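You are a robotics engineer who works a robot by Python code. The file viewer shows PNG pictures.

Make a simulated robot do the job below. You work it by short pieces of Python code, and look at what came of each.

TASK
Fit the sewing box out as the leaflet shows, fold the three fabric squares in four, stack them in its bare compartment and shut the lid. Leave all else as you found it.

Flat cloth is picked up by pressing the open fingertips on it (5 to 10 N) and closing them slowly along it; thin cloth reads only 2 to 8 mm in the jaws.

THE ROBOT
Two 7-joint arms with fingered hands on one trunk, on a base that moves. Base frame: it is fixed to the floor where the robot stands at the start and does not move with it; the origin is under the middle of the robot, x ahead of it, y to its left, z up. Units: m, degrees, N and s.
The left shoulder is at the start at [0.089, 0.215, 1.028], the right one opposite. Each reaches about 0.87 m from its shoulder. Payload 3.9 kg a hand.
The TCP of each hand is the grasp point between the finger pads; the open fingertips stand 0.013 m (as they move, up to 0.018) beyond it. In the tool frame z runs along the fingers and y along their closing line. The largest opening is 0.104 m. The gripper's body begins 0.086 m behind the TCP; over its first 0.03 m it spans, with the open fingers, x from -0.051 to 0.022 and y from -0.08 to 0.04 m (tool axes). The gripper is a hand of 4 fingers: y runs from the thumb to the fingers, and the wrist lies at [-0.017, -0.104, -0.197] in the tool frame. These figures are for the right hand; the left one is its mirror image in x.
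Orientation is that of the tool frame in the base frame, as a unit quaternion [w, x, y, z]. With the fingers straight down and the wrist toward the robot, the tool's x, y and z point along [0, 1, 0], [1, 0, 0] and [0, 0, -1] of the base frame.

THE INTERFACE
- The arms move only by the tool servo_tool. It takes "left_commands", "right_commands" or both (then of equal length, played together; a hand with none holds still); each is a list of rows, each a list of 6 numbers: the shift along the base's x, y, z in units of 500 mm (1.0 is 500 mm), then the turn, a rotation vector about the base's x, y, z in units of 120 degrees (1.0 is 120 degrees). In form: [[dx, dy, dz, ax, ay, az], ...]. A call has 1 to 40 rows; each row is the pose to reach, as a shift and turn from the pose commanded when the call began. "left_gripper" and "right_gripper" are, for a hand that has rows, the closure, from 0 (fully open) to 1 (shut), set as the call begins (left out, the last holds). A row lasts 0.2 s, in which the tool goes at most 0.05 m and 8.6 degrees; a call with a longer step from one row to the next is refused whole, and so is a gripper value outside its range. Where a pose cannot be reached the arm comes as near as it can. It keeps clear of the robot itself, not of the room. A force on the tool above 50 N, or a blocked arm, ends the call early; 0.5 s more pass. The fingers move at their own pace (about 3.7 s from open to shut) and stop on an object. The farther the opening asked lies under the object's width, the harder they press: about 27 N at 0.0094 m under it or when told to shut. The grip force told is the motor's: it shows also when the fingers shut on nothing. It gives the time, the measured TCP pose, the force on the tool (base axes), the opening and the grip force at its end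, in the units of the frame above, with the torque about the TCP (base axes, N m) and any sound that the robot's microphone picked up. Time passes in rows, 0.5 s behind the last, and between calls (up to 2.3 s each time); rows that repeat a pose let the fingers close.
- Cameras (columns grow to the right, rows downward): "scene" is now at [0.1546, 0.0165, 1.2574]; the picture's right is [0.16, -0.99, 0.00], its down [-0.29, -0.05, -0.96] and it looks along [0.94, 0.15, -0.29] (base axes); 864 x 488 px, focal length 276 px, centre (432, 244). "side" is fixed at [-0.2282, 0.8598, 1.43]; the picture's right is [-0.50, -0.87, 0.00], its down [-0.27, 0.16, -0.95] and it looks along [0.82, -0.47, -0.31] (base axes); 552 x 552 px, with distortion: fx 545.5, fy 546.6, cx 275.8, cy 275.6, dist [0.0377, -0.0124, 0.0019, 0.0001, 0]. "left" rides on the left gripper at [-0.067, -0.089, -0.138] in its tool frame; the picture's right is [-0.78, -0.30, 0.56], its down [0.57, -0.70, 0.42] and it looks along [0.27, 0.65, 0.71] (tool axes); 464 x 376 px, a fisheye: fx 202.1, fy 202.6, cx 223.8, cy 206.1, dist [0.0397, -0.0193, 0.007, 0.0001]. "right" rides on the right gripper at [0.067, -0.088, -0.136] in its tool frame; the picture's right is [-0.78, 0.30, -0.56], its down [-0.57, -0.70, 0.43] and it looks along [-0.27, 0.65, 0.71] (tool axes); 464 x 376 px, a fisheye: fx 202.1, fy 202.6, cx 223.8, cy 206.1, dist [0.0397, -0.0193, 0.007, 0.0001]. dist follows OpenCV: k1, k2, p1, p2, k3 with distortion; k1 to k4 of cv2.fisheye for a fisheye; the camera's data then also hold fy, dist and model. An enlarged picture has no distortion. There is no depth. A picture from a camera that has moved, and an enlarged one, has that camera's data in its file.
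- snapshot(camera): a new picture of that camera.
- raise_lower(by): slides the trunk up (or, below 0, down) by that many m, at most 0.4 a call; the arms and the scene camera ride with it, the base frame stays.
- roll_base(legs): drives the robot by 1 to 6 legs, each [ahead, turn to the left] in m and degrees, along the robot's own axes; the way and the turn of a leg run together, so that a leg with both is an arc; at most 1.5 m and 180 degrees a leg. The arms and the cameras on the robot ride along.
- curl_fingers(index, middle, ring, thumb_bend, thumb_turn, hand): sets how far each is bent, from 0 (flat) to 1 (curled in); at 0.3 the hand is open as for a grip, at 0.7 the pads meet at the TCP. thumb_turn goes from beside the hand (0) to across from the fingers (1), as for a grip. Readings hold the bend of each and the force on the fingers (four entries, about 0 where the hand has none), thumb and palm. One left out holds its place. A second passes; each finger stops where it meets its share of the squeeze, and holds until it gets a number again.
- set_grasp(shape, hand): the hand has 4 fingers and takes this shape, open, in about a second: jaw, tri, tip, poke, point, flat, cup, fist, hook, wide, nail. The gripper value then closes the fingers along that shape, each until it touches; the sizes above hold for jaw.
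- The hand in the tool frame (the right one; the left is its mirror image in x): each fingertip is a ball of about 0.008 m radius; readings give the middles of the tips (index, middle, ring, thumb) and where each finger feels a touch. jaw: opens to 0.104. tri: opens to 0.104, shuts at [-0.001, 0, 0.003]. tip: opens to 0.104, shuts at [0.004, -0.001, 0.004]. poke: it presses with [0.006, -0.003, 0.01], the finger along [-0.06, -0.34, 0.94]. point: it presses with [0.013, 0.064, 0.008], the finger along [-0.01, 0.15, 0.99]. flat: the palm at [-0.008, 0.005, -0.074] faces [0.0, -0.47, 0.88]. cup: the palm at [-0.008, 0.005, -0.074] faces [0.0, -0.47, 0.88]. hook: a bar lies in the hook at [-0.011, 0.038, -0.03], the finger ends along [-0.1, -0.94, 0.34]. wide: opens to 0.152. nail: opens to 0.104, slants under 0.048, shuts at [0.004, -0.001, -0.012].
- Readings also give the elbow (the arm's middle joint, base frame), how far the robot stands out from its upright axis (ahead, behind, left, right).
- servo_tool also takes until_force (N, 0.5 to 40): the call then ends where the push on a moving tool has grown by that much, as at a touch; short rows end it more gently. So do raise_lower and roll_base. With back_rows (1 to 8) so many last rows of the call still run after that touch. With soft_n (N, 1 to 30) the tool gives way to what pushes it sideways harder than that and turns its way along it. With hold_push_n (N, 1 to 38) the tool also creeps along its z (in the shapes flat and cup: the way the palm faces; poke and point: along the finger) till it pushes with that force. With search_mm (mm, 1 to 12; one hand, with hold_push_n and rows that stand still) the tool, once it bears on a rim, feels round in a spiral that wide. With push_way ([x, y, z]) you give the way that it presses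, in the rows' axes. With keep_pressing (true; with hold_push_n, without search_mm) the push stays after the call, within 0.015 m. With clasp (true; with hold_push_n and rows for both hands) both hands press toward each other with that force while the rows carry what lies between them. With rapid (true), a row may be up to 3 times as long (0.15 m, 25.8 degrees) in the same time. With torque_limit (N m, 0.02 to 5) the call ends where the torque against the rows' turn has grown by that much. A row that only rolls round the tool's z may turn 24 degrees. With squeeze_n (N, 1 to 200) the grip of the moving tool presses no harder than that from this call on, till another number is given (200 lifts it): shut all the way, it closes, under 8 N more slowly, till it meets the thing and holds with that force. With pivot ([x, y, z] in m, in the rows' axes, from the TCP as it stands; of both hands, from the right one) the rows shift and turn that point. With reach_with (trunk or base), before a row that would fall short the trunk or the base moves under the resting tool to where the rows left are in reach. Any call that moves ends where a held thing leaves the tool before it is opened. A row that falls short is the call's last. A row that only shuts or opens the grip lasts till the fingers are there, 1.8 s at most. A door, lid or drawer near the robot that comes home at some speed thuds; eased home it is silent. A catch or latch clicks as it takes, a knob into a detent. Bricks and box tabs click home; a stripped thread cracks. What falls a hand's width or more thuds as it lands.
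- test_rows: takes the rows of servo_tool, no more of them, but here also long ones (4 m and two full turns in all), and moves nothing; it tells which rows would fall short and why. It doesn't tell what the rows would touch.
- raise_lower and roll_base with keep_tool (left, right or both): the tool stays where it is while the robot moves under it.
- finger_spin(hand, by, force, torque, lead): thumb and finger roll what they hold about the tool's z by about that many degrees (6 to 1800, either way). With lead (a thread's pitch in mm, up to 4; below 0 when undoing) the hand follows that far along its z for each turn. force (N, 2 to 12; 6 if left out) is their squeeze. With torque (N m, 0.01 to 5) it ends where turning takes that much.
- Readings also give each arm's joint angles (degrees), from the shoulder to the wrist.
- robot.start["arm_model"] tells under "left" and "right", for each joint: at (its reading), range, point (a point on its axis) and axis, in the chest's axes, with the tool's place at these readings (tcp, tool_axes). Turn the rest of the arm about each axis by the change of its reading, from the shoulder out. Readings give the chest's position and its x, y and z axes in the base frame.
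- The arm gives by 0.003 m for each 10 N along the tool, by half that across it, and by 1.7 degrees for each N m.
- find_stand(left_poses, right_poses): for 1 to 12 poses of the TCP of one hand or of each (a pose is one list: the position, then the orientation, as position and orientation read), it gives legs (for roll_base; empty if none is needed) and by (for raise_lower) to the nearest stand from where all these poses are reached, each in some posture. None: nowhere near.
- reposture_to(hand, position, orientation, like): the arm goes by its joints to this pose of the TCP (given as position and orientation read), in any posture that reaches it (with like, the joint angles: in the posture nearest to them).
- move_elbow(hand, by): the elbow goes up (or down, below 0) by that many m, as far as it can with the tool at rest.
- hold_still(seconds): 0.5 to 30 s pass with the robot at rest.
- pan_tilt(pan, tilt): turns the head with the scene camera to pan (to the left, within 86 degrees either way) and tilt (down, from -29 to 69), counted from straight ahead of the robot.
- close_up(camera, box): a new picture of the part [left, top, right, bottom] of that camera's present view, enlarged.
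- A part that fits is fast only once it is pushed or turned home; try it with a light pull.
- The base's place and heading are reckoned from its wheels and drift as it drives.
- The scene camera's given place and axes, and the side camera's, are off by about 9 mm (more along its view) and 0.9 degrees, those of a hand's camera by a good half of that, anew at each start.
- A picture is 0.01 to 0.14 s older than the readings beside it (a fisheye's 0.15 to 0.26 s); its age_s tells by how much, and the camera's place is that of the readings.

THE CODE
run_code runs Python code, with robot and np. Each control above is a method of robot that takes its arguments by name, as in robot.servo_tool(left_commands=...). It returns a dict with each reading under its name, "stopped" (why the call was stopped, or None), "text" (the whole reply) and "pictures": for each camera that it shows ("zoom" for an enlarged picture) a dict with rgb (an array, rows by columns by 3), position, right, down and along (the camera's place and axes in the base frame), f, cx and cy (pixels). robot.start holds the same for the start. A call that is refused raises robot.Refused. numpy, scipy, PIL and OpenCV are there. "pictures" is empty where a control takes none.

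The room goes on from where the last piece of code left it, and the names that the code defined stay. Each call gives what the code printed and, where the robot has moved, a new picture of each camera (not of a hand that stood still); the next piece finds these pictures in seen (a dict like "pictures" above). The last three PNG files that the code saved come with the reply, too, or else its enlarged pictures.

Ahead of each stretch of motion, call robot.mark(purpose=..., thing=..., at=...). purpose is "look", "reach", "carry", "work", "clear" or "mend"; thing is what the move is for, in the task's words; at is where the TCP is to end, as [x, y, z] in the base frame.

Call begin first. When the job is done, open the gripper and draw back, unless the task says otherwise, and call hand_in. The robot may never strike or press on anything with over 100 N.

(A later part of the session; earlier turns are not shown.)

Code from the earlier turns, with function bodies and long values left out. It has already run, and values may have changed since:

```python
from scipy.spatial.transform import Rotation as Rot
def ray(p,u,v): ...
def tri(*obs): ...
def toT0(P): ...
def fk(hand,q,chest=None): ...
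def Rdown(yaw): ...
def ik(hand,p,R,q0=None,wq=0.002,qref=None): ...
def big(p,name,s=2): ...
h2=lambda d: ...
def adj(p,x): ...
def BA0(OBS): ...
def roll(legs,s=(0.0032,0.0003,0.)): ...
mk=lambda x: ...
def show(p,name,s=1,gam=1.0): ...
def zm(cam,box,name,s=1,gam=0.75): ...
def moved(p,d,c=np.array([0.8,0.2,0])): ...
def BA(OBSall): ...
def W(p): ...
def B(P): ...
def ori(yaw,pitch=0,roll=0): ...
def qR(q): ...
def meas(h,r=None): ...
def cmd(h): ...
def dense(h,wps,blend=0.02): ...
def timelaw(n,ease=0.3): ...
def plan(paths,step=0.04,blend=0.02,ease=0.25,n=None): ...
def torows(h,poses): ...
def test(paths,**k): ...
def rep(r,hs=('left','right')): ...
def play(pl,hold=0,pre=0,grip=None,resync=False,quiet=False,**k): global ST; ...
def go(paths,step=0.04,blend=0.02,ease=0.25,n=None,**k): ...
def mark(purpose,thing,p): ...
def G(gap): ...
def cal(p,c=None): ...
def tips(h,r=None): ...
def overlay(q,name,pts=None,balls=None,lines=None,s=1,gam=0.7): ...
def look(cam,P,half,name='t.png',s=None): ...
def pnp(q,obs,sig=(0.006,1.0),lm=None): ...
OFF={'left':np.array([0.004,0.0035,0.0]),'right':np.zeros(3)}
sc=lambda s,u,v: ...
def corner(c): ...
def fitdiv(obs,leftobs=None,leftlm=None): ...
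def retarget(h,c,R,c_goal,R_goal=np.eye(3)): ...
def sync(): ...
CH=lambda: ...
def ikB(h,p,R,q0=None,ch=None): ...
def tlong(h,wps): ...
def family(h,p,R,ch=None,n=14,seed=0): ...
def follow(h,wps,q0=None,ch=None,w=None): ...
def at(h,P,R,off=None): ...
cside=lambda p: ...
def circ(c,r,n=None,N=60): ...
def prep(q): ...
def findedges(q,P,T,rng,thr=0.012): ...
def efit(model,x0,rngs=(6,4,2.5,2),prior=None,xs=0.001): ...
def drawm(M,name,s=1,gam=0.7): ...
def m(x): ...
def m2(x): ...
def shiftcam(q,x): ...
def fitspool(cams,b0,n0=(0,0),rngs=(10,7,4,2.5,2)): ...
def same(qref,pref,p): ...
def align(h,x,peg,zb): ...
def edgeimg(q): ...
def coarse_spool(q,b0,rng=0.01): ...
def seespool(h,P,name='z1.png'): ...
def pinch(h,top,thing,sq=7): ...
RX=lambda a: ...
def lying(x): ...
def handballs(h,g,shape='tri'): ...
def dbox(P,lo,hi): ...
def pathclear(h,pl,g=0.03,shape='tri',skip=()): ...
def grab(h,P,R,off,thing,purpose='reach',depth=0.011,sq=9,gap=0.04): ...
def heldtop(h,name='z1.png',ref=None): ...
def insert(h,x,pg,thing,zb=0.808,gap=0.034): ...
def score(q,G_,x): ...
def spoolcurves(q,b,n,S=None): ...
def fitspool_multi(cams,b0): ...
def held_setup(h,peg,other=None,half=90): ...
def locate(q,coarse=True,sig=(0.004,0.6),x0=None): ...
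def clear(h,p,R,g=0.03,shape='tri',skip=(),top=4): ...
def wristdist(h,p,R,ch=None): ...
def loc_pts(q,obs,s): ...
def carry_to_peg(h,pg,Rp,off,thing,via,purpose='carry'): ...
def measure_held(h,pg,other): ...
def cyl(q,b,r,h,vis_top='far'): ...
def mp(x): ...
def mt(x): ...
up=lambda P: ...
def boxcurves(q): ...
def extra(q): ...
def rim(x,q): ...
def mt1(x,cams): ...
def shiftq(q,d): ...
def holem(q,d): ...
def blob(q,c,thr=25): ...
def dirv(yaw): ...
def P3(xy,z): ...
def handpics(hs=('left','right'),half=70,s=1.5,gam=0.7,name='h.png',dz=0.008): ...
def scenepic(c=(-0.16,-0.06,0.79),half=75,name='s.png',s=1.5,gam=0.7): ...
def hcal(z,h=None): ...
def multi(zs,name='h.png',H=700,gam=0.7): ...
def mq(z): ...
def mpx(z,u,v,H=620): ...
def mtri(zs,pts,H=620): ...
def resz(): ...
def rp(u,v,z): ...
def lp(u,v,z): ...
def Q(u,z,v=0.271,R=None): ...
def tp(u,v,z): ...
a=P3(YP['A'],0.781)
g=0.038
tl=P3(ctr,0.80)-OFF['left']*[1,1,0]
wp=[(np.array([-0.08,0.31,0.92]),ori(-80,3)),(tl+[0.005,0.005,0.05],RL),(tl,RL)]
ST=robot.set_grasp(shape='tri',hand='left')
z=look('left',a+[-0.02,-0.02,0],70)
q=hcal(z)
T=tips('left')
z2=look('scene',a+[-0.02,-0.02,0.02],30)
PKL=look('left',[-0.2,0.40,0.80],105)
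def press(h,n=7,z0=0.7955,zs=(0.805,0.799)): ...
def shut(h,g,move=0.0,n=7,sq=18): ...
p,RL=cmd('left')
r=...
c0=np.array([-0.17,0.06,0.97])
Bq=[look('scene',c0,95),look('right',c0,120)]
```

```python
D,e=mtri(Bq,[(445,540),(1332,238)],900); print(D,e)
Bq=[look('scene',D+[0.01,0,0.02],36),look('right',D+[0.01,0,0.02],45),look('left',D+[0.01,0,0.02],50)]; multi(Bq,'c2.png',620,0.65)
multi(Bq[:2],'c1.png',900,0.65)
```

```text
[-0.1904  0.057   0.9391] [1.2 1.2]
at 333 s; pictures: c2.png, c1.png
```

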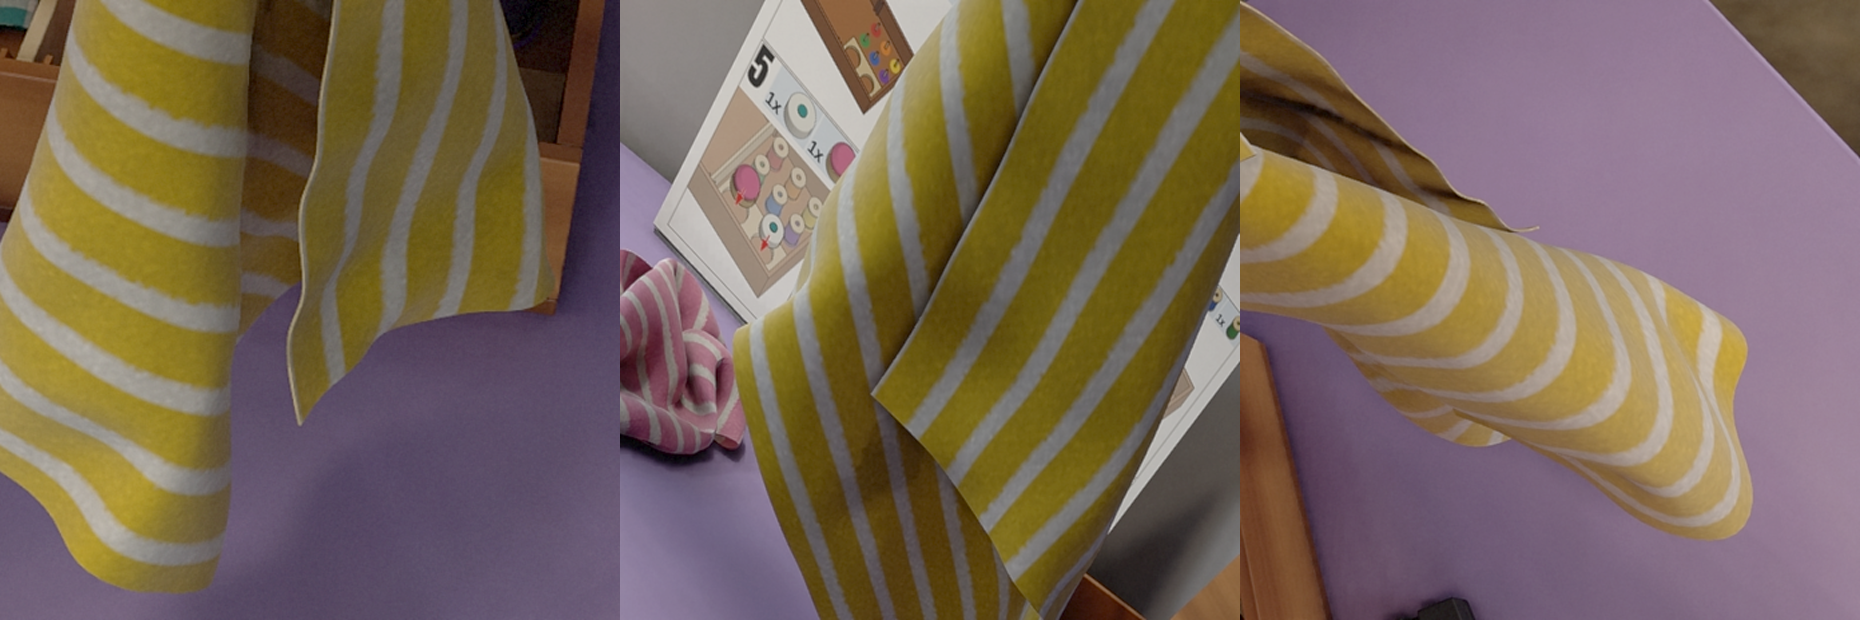

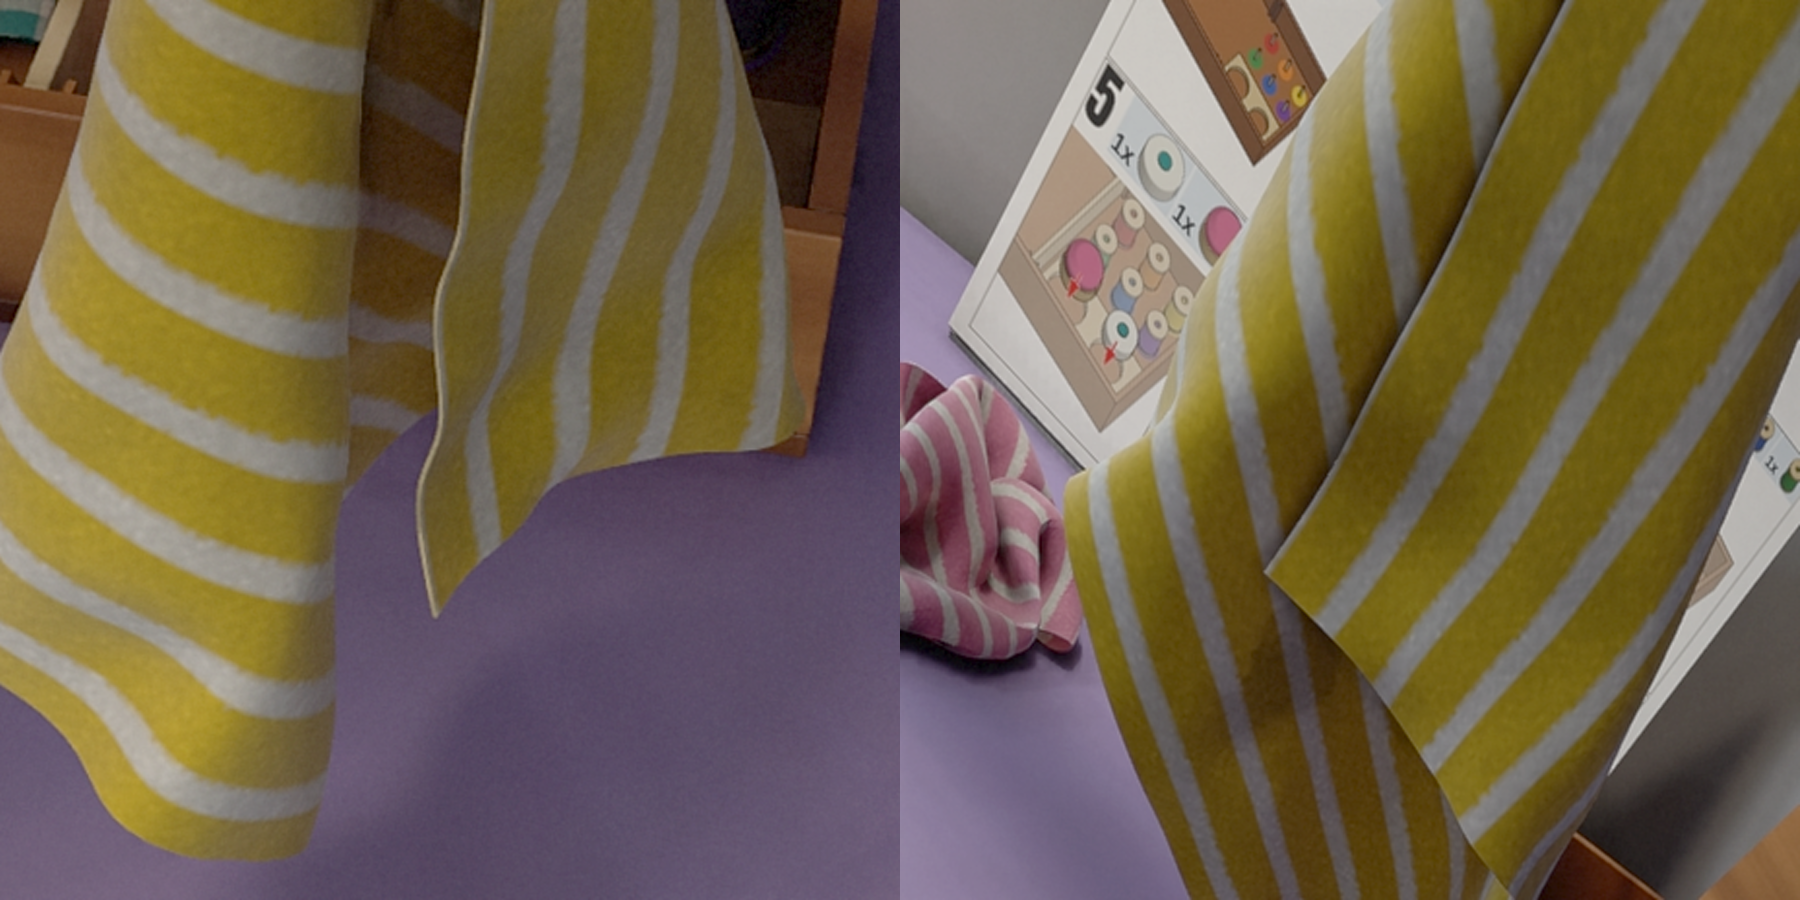

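```python
PP={}
for k,pp in {'D':[(435,617),(1266,570)],'s1':[(490,553),(1327,625)],'s2':[(568,478),(1385,695)],'s3':[(650,460),(1433,765)],'s4':[(755,450),(1472,835)],'lobe':[(215,858),(1068,482)]}.items():
    PP[k],e=mtri(Bq[:2],pp,900); print(k,PP[k],e)
def curve3(zs,P1,P2,H):
    "match a polyline of picture 1 to a polyline of picture 2"
    q1,q2=mq(zs[0]),mq(zs[1]); P2=np.array([mpx(zs[1],*p,H) for p in P2]); t=np.linspace(0,len(P2)-1,200); P2=np.stack([np.interp(t,np.arange(len(P2)),P2[:,i]) for i in(0,1)],1); out=[]
    for p in P1:
        c=[tri((q1,*mpx(zs[0],*p,H)),(q2,*x)) for x in P2]; i=np.argmin([e[0] for _,e in c]); out.append(c[i][0])
    return np.array(out)
print(curve3(Bq,[(418,490),(438,410),(437,300),(463,220),(478,50)],[(1266,570),(1335,465),(1410,320),(1480,175),(1562,0)],900))
print('lobe silhouette on plane u=-0.2:',[ (lambda o,d:(o+d*(-0.2-o[0])/d[0]).round(3))(*ray(mq(Bq[0]),*mpx(Bq[0],*p,900))) for p in [(333,600),(347,400)]])
D=PP['D']
```

```text
D [-0.1965  0.0555  0.9391] [0.7 0.7]
s1 [-0.1816  0.0493  0.9393] [1. 1.]
s2 [-0.1645  0.0399  0.9387] [0.6 0.6]
s3 [-0.1526  0.0274  0.9355] [1. 1.]
s4 [-0.1436  0.0108  0.933 ] [1.4 1.4]
lobe [-0.2355  0.0817  0.922 ] [1.8 1.8]
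[[-0.1899  0.0604  0.9595]
 [-0.189   0.0581  0.9774]
 [-0.1871  0.0595  0.9986]
 [-0.1875  0.0563  1.016 ]
 [-0.1813  0.0588  1.0348]]
lobe silhouette on plane u=-0.2: [array([-0.2  ,  0.071,  0.942]), array([-0.2  ,  0.07 ,  0.988])]
at 333 s; pictures: none, as the robot has not moved
```

```python
Rz=lambda a:Rot.from_rotvec([0,0,np.radians(a)]).as_matrix()
pL,RL=cmd('left'); rot=95; pL2=np.array([-0.15,0.09,1.145]); RL2=Rz(rot)@RL
D2=pL2+OFF['left']+Rz(rot)@(D-pL-OFF['left']); hd=-26+rot; print(D2)
def airR(hd,dip):
    z=np.cos(np.radians(dip))*dirv(hd)-[0,0,np.sin(np.radians(dip))]; y=dirv(hd-90); return np.stack([np.cross(y,z),y,z],1)
RR=airR(hd,22); tr=D2+0.014*dirv(hd)+[0,0,0.017]-OFF['right']
pre=tr-0.07*dirv(hd)
wr=[(np.array([-0.17,-0.12,0.925]),Rot.from_matrix(ori(25)).as_matrix()@Rot.from_rotvec([0,np.radians(30),0]).as_matrix()),(pre,RR)]
print(wr[0][1][:,2])
test({'left':[(pL2,RL2)],'right':wr+[(tr,RR)]})
follow('left',[(pL2,RL2)]); follow('right',wr+[(tr,RR),(np.array([-0.17,-0.17,1.04]),ori(10,10))]); family('right',tr,RR,n=12)
```

```text
[-0.136   0.0653  0.9341]
[-0.2113  0.4532 -0.866 ]
21 rows: every row is in reach
left fingertips at the last pose, as now bent (base frame): [[0.767, 0.227, 1.142], [0.766, 0.246, 1.14], [0.749, 0.271, 1.206], [0.754, 0.238, 1.139]]
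right fingertips at the last pose, as now bent (base frame): [[0.803, 0.205, 0.959], [0.798, 0.199, 0.94], [0.727, 0.182, 0.944], [0.75, 0.248, 0.95]]
    [-0.17  0.06  1.15] [ 62.  64. -27. 112. 120. -74. -25.] 0.0 elbow [-0.39  0.43  1.15]
    [-0.17  0.06  1.15] [ 60.  70. -27. 119. 112. -65. -11.] 0.0 elbow [-0.41  0.45  1.16]
    [-0.16  0.07  1.15] [ 59.  77. -30. 130.  95. -58.  15.] 0.0 elbow [-0.44  0.46  1.18]
    [-0.16  0.08  1.15] [ 62.  78. -35. 137.  74. -63.  44.] 0.0 elbow [-0.44  0.46  1.19]
    [-0.15  0.08  1.15] [ 68.  74. -42. 139.  59. -80.  67.] 0.0 elbow [-0.42  0.45  1.19]
    [-0.15  0.09  1.15] [ 74.  67. -49. 138.  53. -96.  83.] 0.0 elbow [-0.39  0.42  1.2 ]
    [-0.15  0.09  1.14] [  76.   65.  -51.  137.   53. -100.   86.] 0.0 elbow [-0.38  0.41  1.2 ]
    [-0.19 -0.22  0.87] [  88.   95. -110.  132.   88.  -23.   -3.] 0.0 elbow [-0.48 -0.49  1.24]
    [-0.19 -0.2   0.88] [  89.   94. -109.  132.   91.  -23.    3.] 0.0 elbow [-0.48 -0.49  1.24]
    [-0.18 -0.16  0.9 ] [  90.   91. -108.  131.   93.  -20.   19.] 0.0 elbow [-0.46 -0.49  1.25]
    [-0.17 -0.12  0.93] [  87.   88. -105.  132.   80.  -15.   52.] 0.0 elbow [-0.45 -0.48  1.24]
    [-0.17 -0.07  0.94] [ 43.  82. -68. 132.  25. -19. 106.] 0.0 elbow [-0.47 -0.5   1.14]
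    [-0.16 -0.02  0.94] [ 21.  61. -53. 131.  -1. -34. 126.] 0.0 elbow [-0.49 -0.47  1.02]
    [-0.15  0.05  0.95] [ 18.  38. -54. 123. -19. -46. 135.] 0.0 elbow [-0.48 -0.38  0.93]
    [-0.14  0.03  0.97] [ 29.  46. -56. 128.  -3. -55. 123.] 0.0 elbow [-0.44 -0.41  0.98]
    [-0.15 -0.04  0.99] [ 37.  65. -52. 139.  19. -60. 107.] 0.0 elbow [-0.44 -0.46  1.07]
    [-0.16 -0.11  1.02] [ 22.  44. -24. 142.  28. -87.  62.] 0.0 elbow [-0.46 -0.41  0.97]
    [-0.17 -0.15  1.03] [  22.   32.  -16.  142.   24. -102.   40.] 0.0 elbow [-0.45 -0.37  0.94]
    [-0.17 -0.17  1.04] [  23.   30.  -14.  142.   23. -106.   33.] 0.0 elbow [-0.45 -0.36  0.93]
     [  4.   7. -42. 117. -16. -46.  99.] elbow [-0.55 -0.25  0.87]
     [ -5. -10. -37. 117. -12. -46.  76.] elbow [-0.6  -0.16  0.87]
     [-11. -21. -35. 117. -11. -46.  62.] elbow [-0.62 -0.11  0.89]
     [ 37.  42. -69. 118. -21. -50. 154.] elbow [-0.41 -0.38  0.98]
     [  98.   45. -126.  118.  -19.  -59. -146.] elbow [-0.31 -0.32  1.23]
     [ 106.   40. -134.  118.  -18.  -60. -138.] elbow [-0.31 -0.29  1.26]
at 333 s; pictures: scene, side
```

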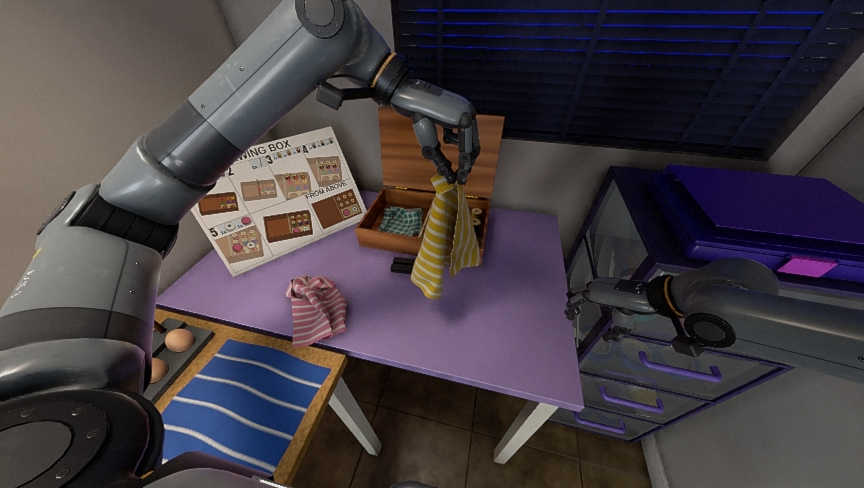

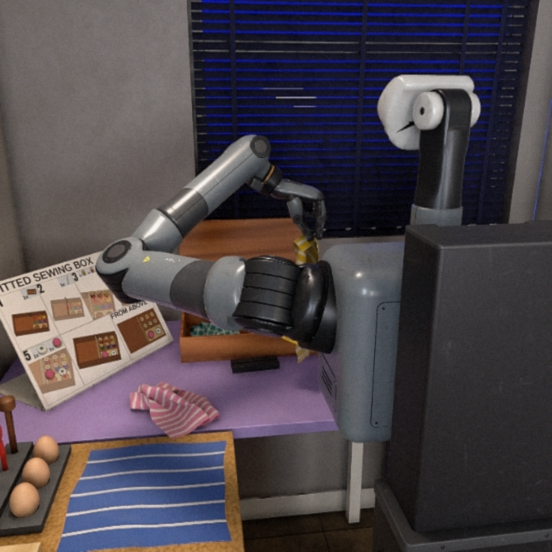

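```python
rot=60; pL2=np.array([-0.15,0.09,1.145]); RL2=Rz(rot)@RL
D2=pL2+OFF['left']+Rz(rot)@(D-pL-OFF['left']); hd=10+rot; print(D2)
RR=airR(hd,22); tr=D2+0.016*dirv(hd)+0.012*dirv(hd-90)+[0,0,0.017]-OFF['right']
pre=tr-0.06*dirv(hd)+0.01*dirv(hd-90)
wr=[(np.array([-0.17,-0.12,0.925]),ori(25,0,30)),(pre,RR)]
mark('reach','yellow fabric square',tr)
r=go({'left':[(pL2,RL2)],'right':wr},step=0.035,blend=0.04,grip={'right':G(0.032)})
robot.hold_still(seconds=0.5) if False else None
Bq=[look('scene',D2+[0,-0.02,0.02],45),look('right',D2,60)]; multi(Bq,'c1.png',900,0.65)
```

```text
[-0.1544  0.0642  0.9341]
t 337.7 stopped None chest [-0.6696 -0.0109  1.1532]
  left p [-0.1499  0.0904  1.1444] yaw -28.1 z [ 0.231 -0.12  -0.966] off [ 0.1  0.4 -0.6] F [-0.3 -0.9  0.1] gap 0.0 grip 17.8 ff [0.1, 0.0, 0.1, 0.0, 0.1, 0.0] 
    q [64.2, 80.6, -38.7, 137.1, 70.6, -64.0, 49.9] elbow [-0.45  0.46  1.2 ]
  right p [-0.1502  0.0178  0.9518] yaw -19.9 z [ 0.315  0.871 -0.378] off [ 0.6 -1.2  0.2] F [-1.2  2.   1.4] gap 0.0301 grip 0.0 ff [0.1, 0.0, 0.0, 0.0, 0.0, 0.0] 
    q [18.5, 46.6, -53.9, 126.6, -17.1, -42.7, 139.4] elbow [-0.49 -0.42  0.96]
  >> left joints allow a turn about the tool's z of: [210.0, -120.0]
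  >> right joints allow a turn about the tool's z of: [100.0, -350.0]
at 340 s; pictures: scene, right, left, side, c1.png
```

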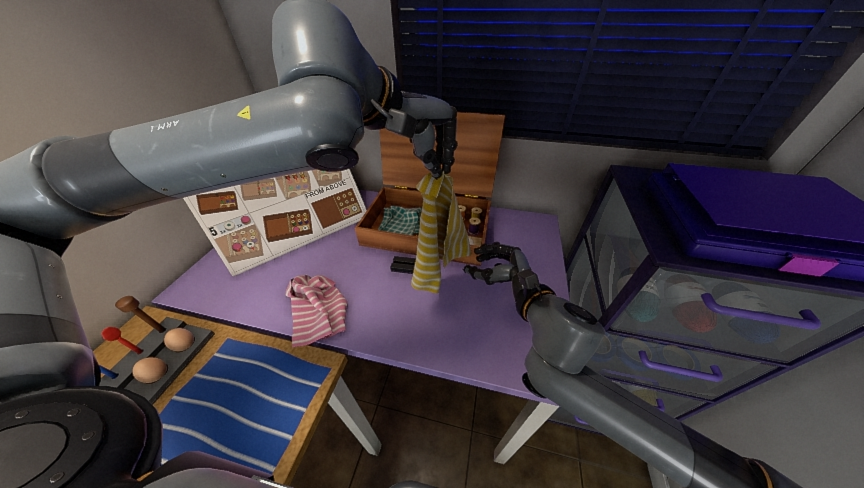

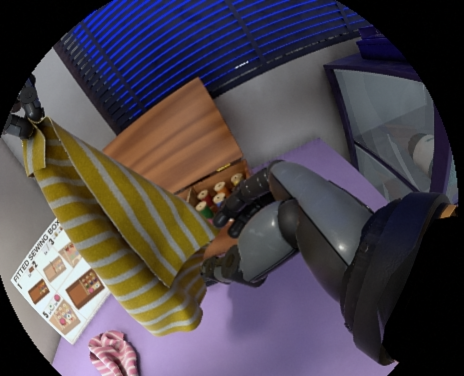

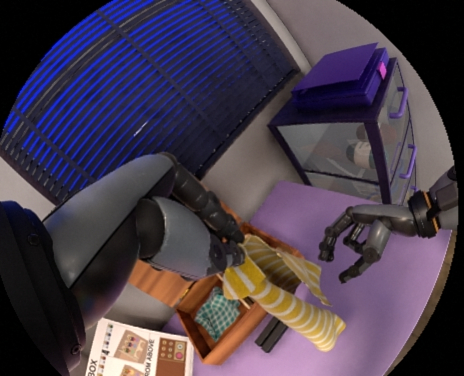

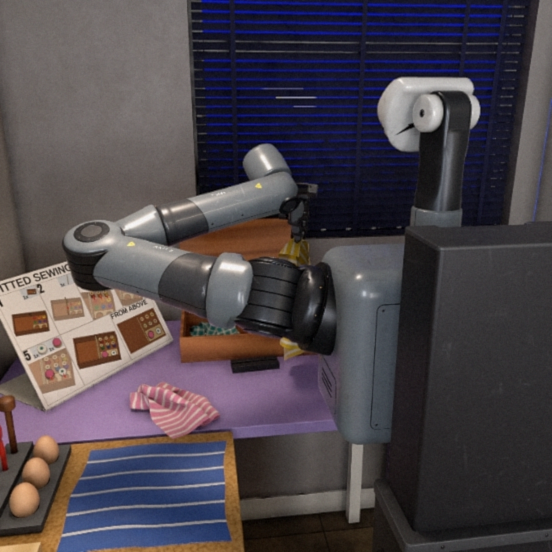

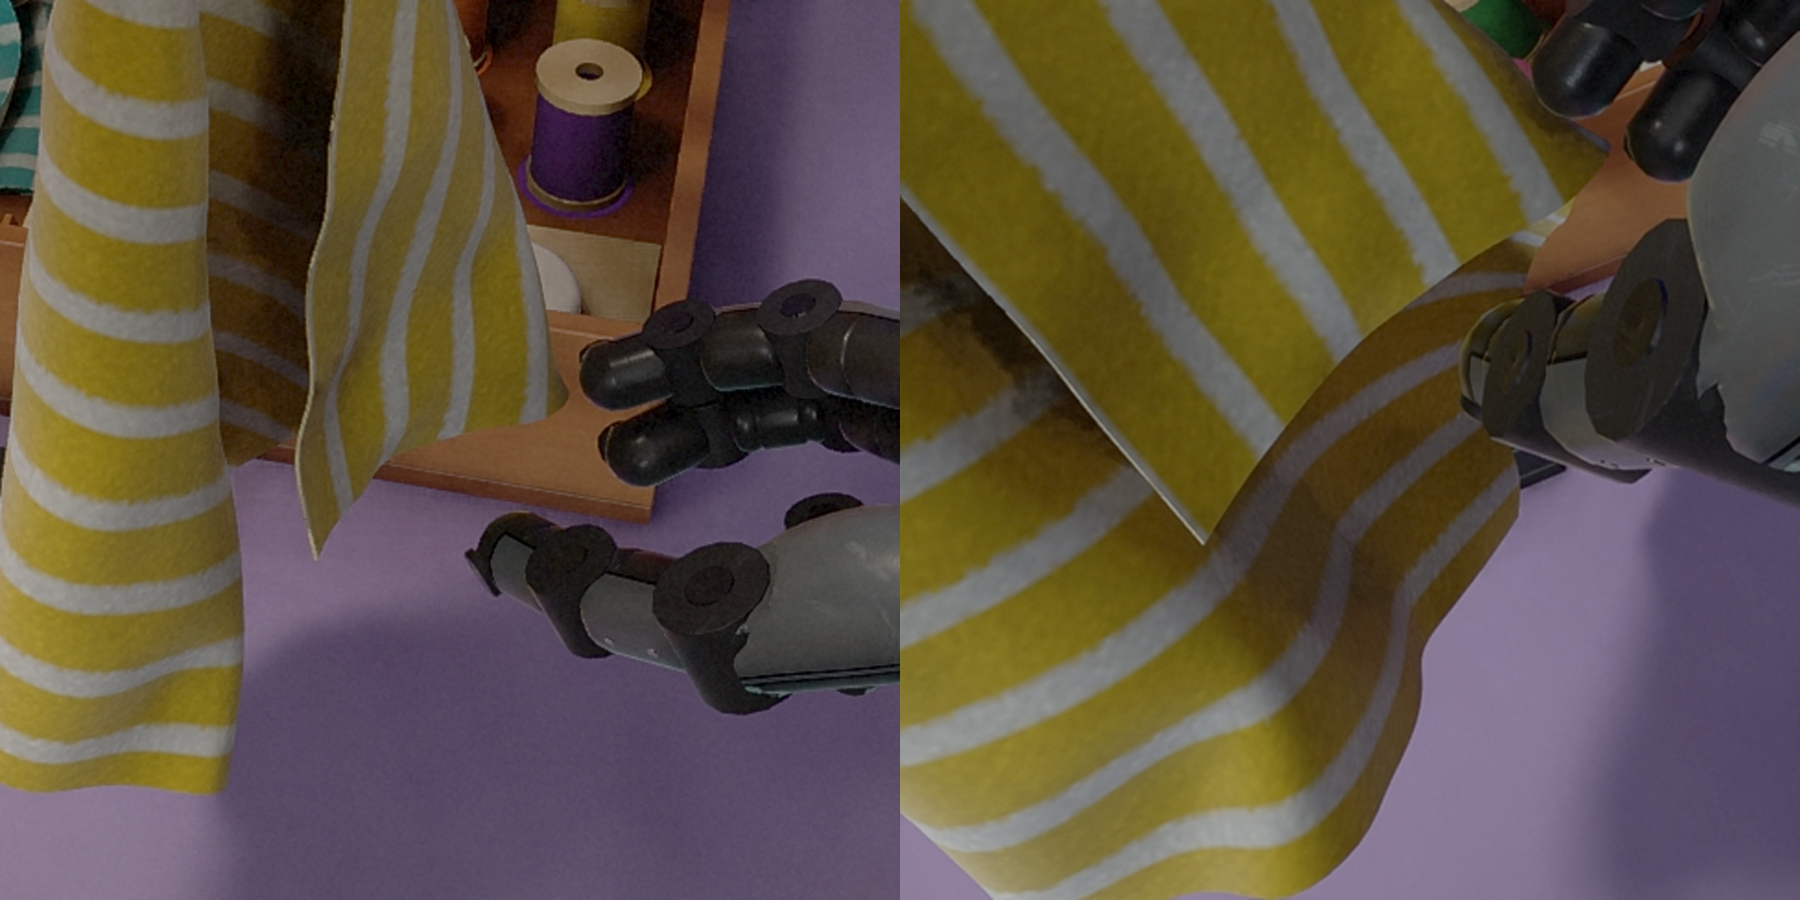

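```python
for k,pp in {'D':[(316,558),(1205,545)],'s1':[(343,511),(1268,447)],'s2':[(395,452),(1348,348)],'s3':[(452,436),(1440,278)],'s4':[(535,420),(1545,213)]}.items():
    PP[k],e=mtri(Bq[:2],pp,900); print(k,PP[k],e)
Bq=[look('scene',D2+[0,-0.02,0.02],45),look('right',D2,60),look('left',PP['D'],55)]
overlay(hcal(Bq[2]),'c2.png',pts={k:PP[k] for k in('D','s1','s2','s3','s4')},balls=tips('right')+OFF['right'],s=2)
multi(Bq[:2],'c1.png',900,0.65)
```

```text
D [-0.1988  0.0632  0.968 ] [1.6 1.6]
s1 [-0.1835  0.0609  0.9643] [1. 1.]
s2 [-0.1658  0.0541  0.9612] [1.2 1.2]
s3 [-0.152   0.0445  0.9541] [1.1 1.1]
s4 [-0.1405  0.0292  0.9492] [2.3 2.3]
at 344 s; pictures: c2.png, c1.png
```

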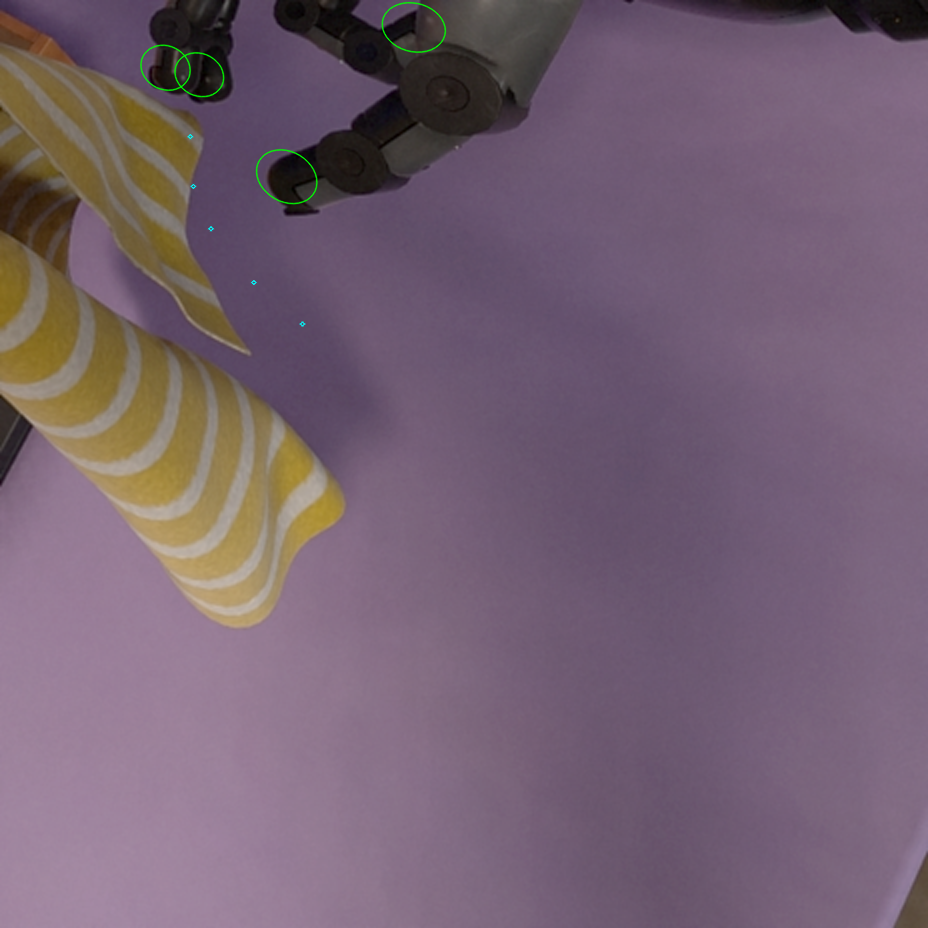

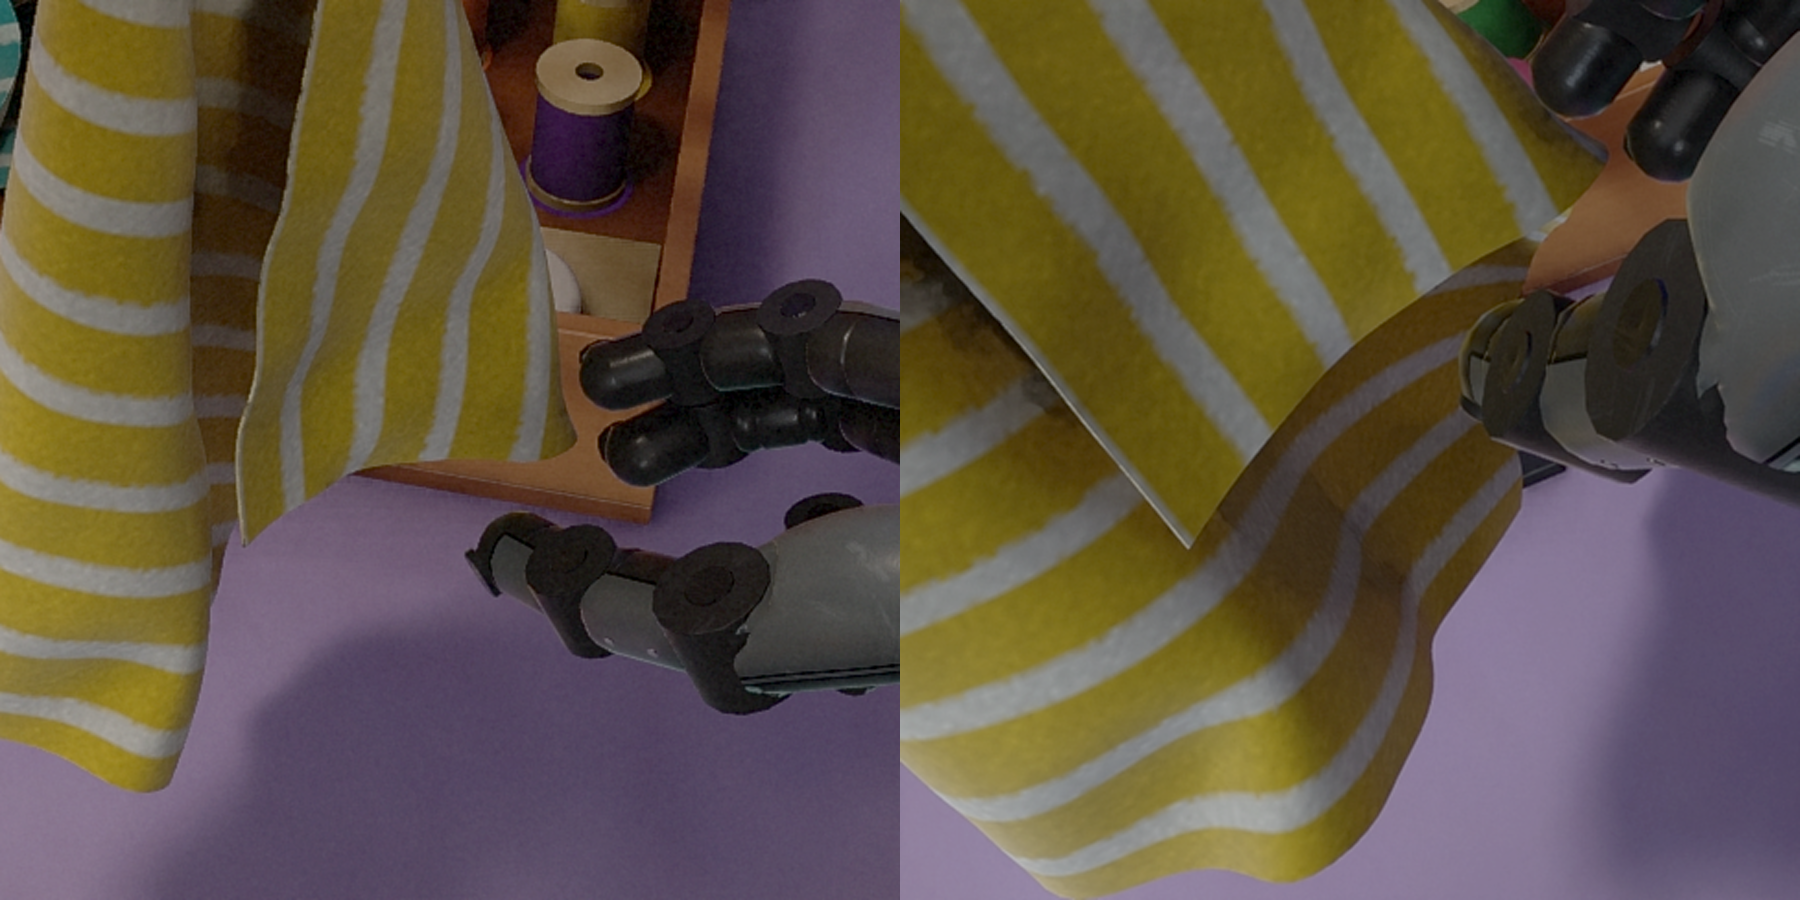

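```python
pL,RL=cmd('left'); pR,RR=cmd('right')
r=go({'left':[(pL-[0,0,0.055],Rz(15)@RL)],'right':[(pR+[-0.01,-0.015,-0.05],RR)]},step=0.015)
Dg=np.array([-0.165,0.07,0.885])
Bq=[look('scene',Dg,55),look('right',Dg,75),look('left',Dg,55)]; multi(Bq,'c1.png',620,0.65)
Bq2=[look('scene',Dg,55),look('right',Dg,75),look('left',Dg,55)]; multi(Bq2,'c2.png',620,0.65)
```

```text
t 346.0 stopped None chest [-0.6695 -0.0108  1.1537]
  left p [-0.1499  0.0904  1.0895] yaw -12.9 z [ 0.252 -0.056 -0.966] off [ 0.1  0.4 -0.5] F [-0.4 -0.7  0.1] gap 0.0 grip 17.8 ff [0.1, 0.0, 0.0, 0.1, 0.1, 0.0] 
    q [61.8, 75.2, -48.2, 141.6, 49.4, -74.7, 70.5] elbow [-0.43  0.46  1.17]
  right p [-0.1606  0.0037  0.9016] yaw -19.9 z [ 0.315  0.871 -0.378] off [ 0.2 -0.3  0. ] F [-1.   2.   1.2] gap 0.0301 grip 0.1 ff [0.1, 0.1, 0.0, 0.1, 0.0, 0.0] 
    q [10.7, 45.7, -53.1, 121.6, -26.7, -34.7, 142.9] elbow [-0.52 -0.42  0.94]
  >> left joints allow a turn about the tool's z of: [240.0, -100.0]
  >> right joints allow a turn about the tool's z of: [110.0, -340.0]
at 347 s; pictures: scene, right, left, side, c1.png, c2.png
```

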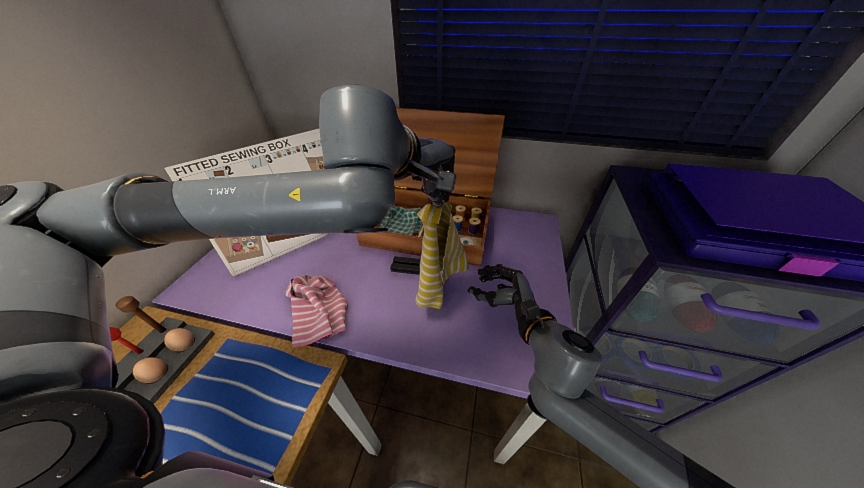

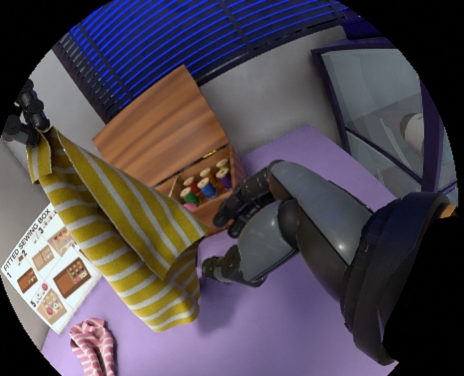

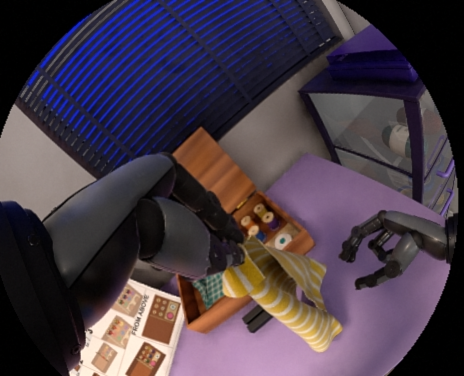

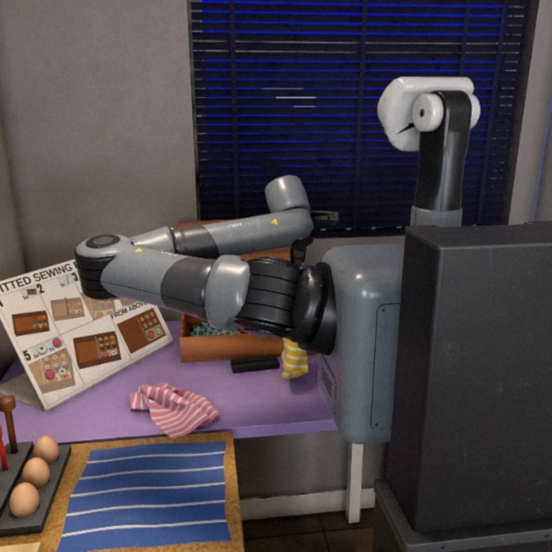

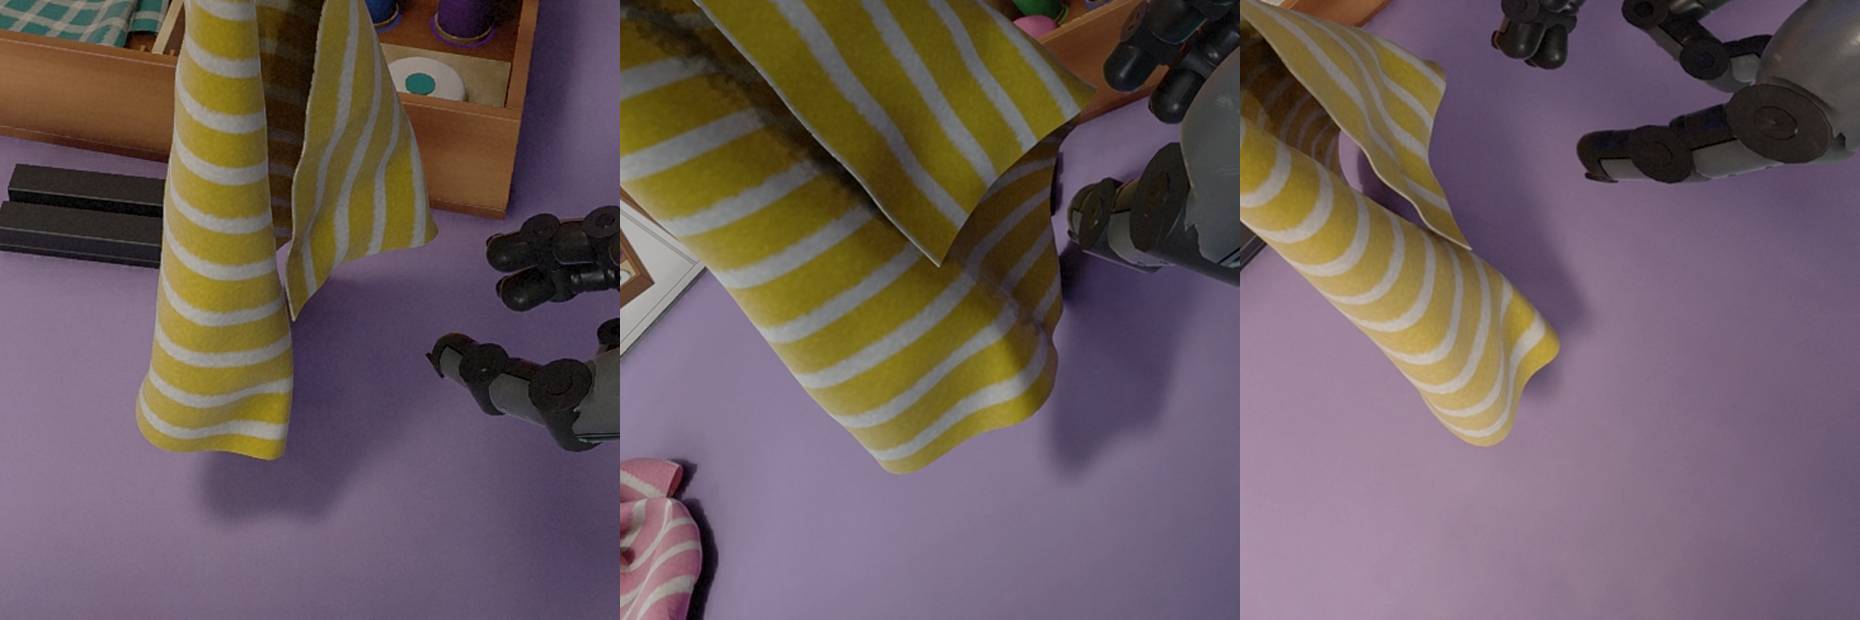

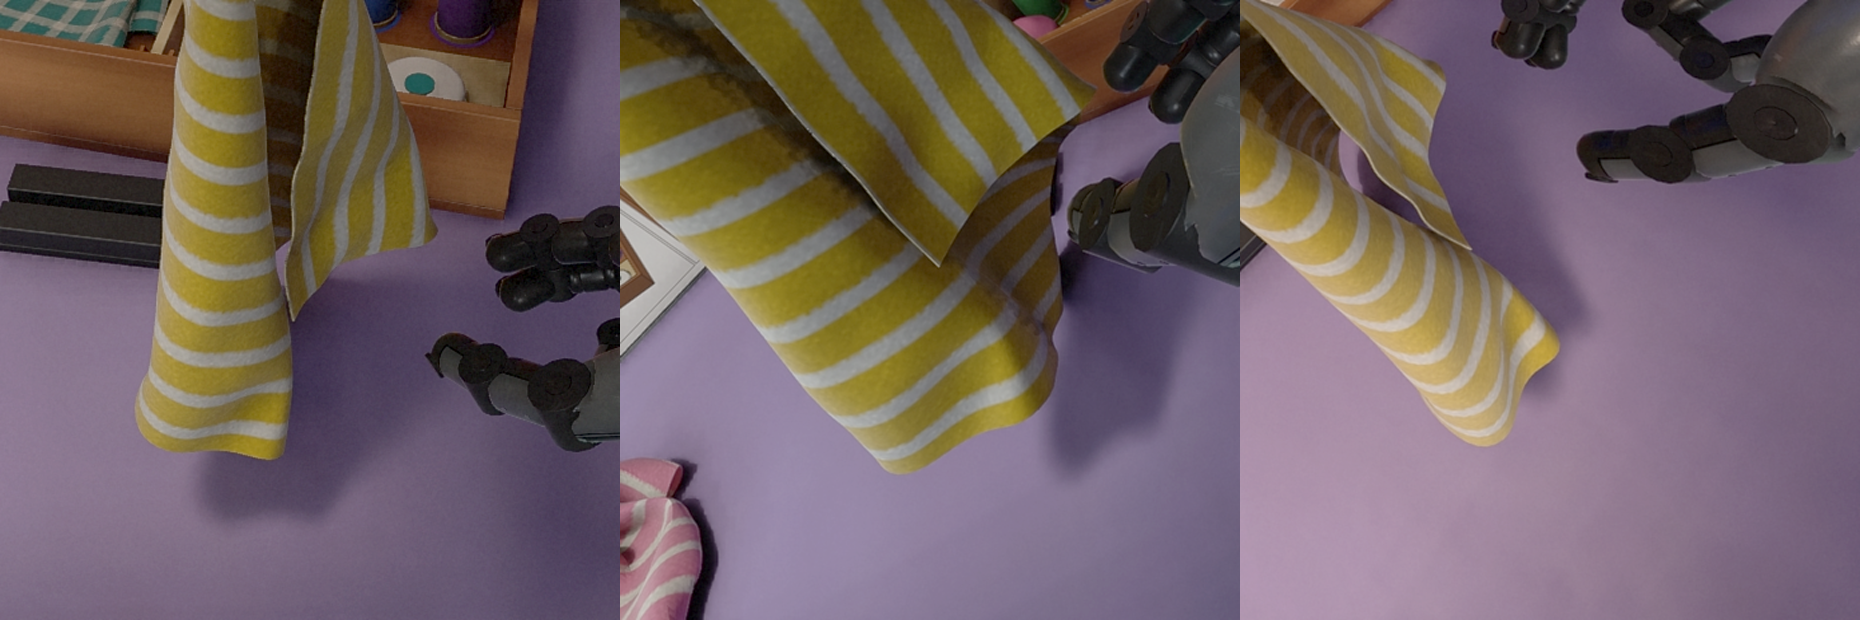

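```python
for k,pp in {'D':[(293,320),(938,267),(1470,248)],'s1':[(312,291),(963,224),(1448,212)],'s2':[(340,261),(994,180),(1430,165)],'s3':[(378,251),(1032,143),(1432,128)],'s4':[(420,246),(1072,112),(1443,95)],'lobeR':[(285,440),(1055,370),(1557,345)],'lobeF':[(150,440),(900,472),(1490,443)]}.items():
    PP[k],e=mtri(Bq2,pp); print(k,PP[k],e)
print(tips('right')+OFF['right'])
print('thumb seen',mtri(Bq2,[(450,350),(1092,212),(1597,155)]))
```

```text
D [-0.1828  0.0723  0.9026] [1.8 0.8 1.5]
s1 [-0.1678  0.0688  0.9011] [0.6 0.6 0.2]
s2 [-0.1503  0.0616  0.8992] [0.4 0.4 0.1]
s3 [-0.1383  0.0491  0.8965] [0.9 0.7 0.8]
s4 [-0.1294  0.0343  0.8941] [1.6 1.4 1.6]
lobeR [-0.1981  0.0711  0.8448] [1.1 7.1 6.6]
lobeF [-0.2167  0.1185  0.8564] [2.5 0.9 2.5]
[[-0.1346 -0.0011  0.9073]
 [-0.1368 -0.0093  0.8891]
 [-0.1864 -0.0547  0.8938]
 [-0.1816  0.0115  0.9005]]
thumb seen (array([-0.1855,  0.0142,  0.905 ]), array([1.4, 0.6, 1.3]))
at 347 s; pictures: none, as the robot has not moved
```

```python
D=PP['D']; hd=36; RR=airR(hd,25); ya=dirv(hd-90); al=dirv(hd)
ctr=D+0.017*al+0.008*ya+[0,0,0.017]; OR=np.array([-0.001,-0.001,0.002])
tr=ctr-RR[:,2]*0.003-OR
pre=tr-0.04*al+0.008*ya+[0,0,0.005]
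wr=[(np.array([-0.205,0.015,0.918]),airR(50,24)),(pre,RR)]
print(tlong('right',wr+[(tr,RR)])); follow('right',wr+[(tr,RR)])
C,rad=handballs('right',0.03); 
overlay(mq(Bq2[2]),'c2.png',balls=[(tr+OR+RR@c_) for c_ in C[[0,1,2,13,14,16]]],s=2)
overlay(mq(Bq2[0]),'c1.png',balls=[(tr+OR+RR@c_) for c_ in C[[0,1,2,13,14,16]]],s=1.5)
```

```text
every row is in reach
    [-0.17  0.01  0.9 ] [ 10.  44. -53. 123. -29. -38. 143.] 0.0 elbow [-0.53 -0.41  0.94]
    [-0.2   0.02  0.92] [  4.  30. -61. 126. -45. -66. 143.] 0.0 elbow [-0.56 -0.35  0.89]
    [-0.17  0.07  0.92] [ 11.   9. -63. 109. -52. -81. 144.] 0.0 elbow [-0.52 -0.25  0.87]
    [-0.17  0.08  0.92] [ 13.   8. -62. 107. -52. -80. 145.] 0.0 elbow [-0.52 -0.24  0.87]
at 347 s; pictures: scene, side, c2.png, c1.png
```

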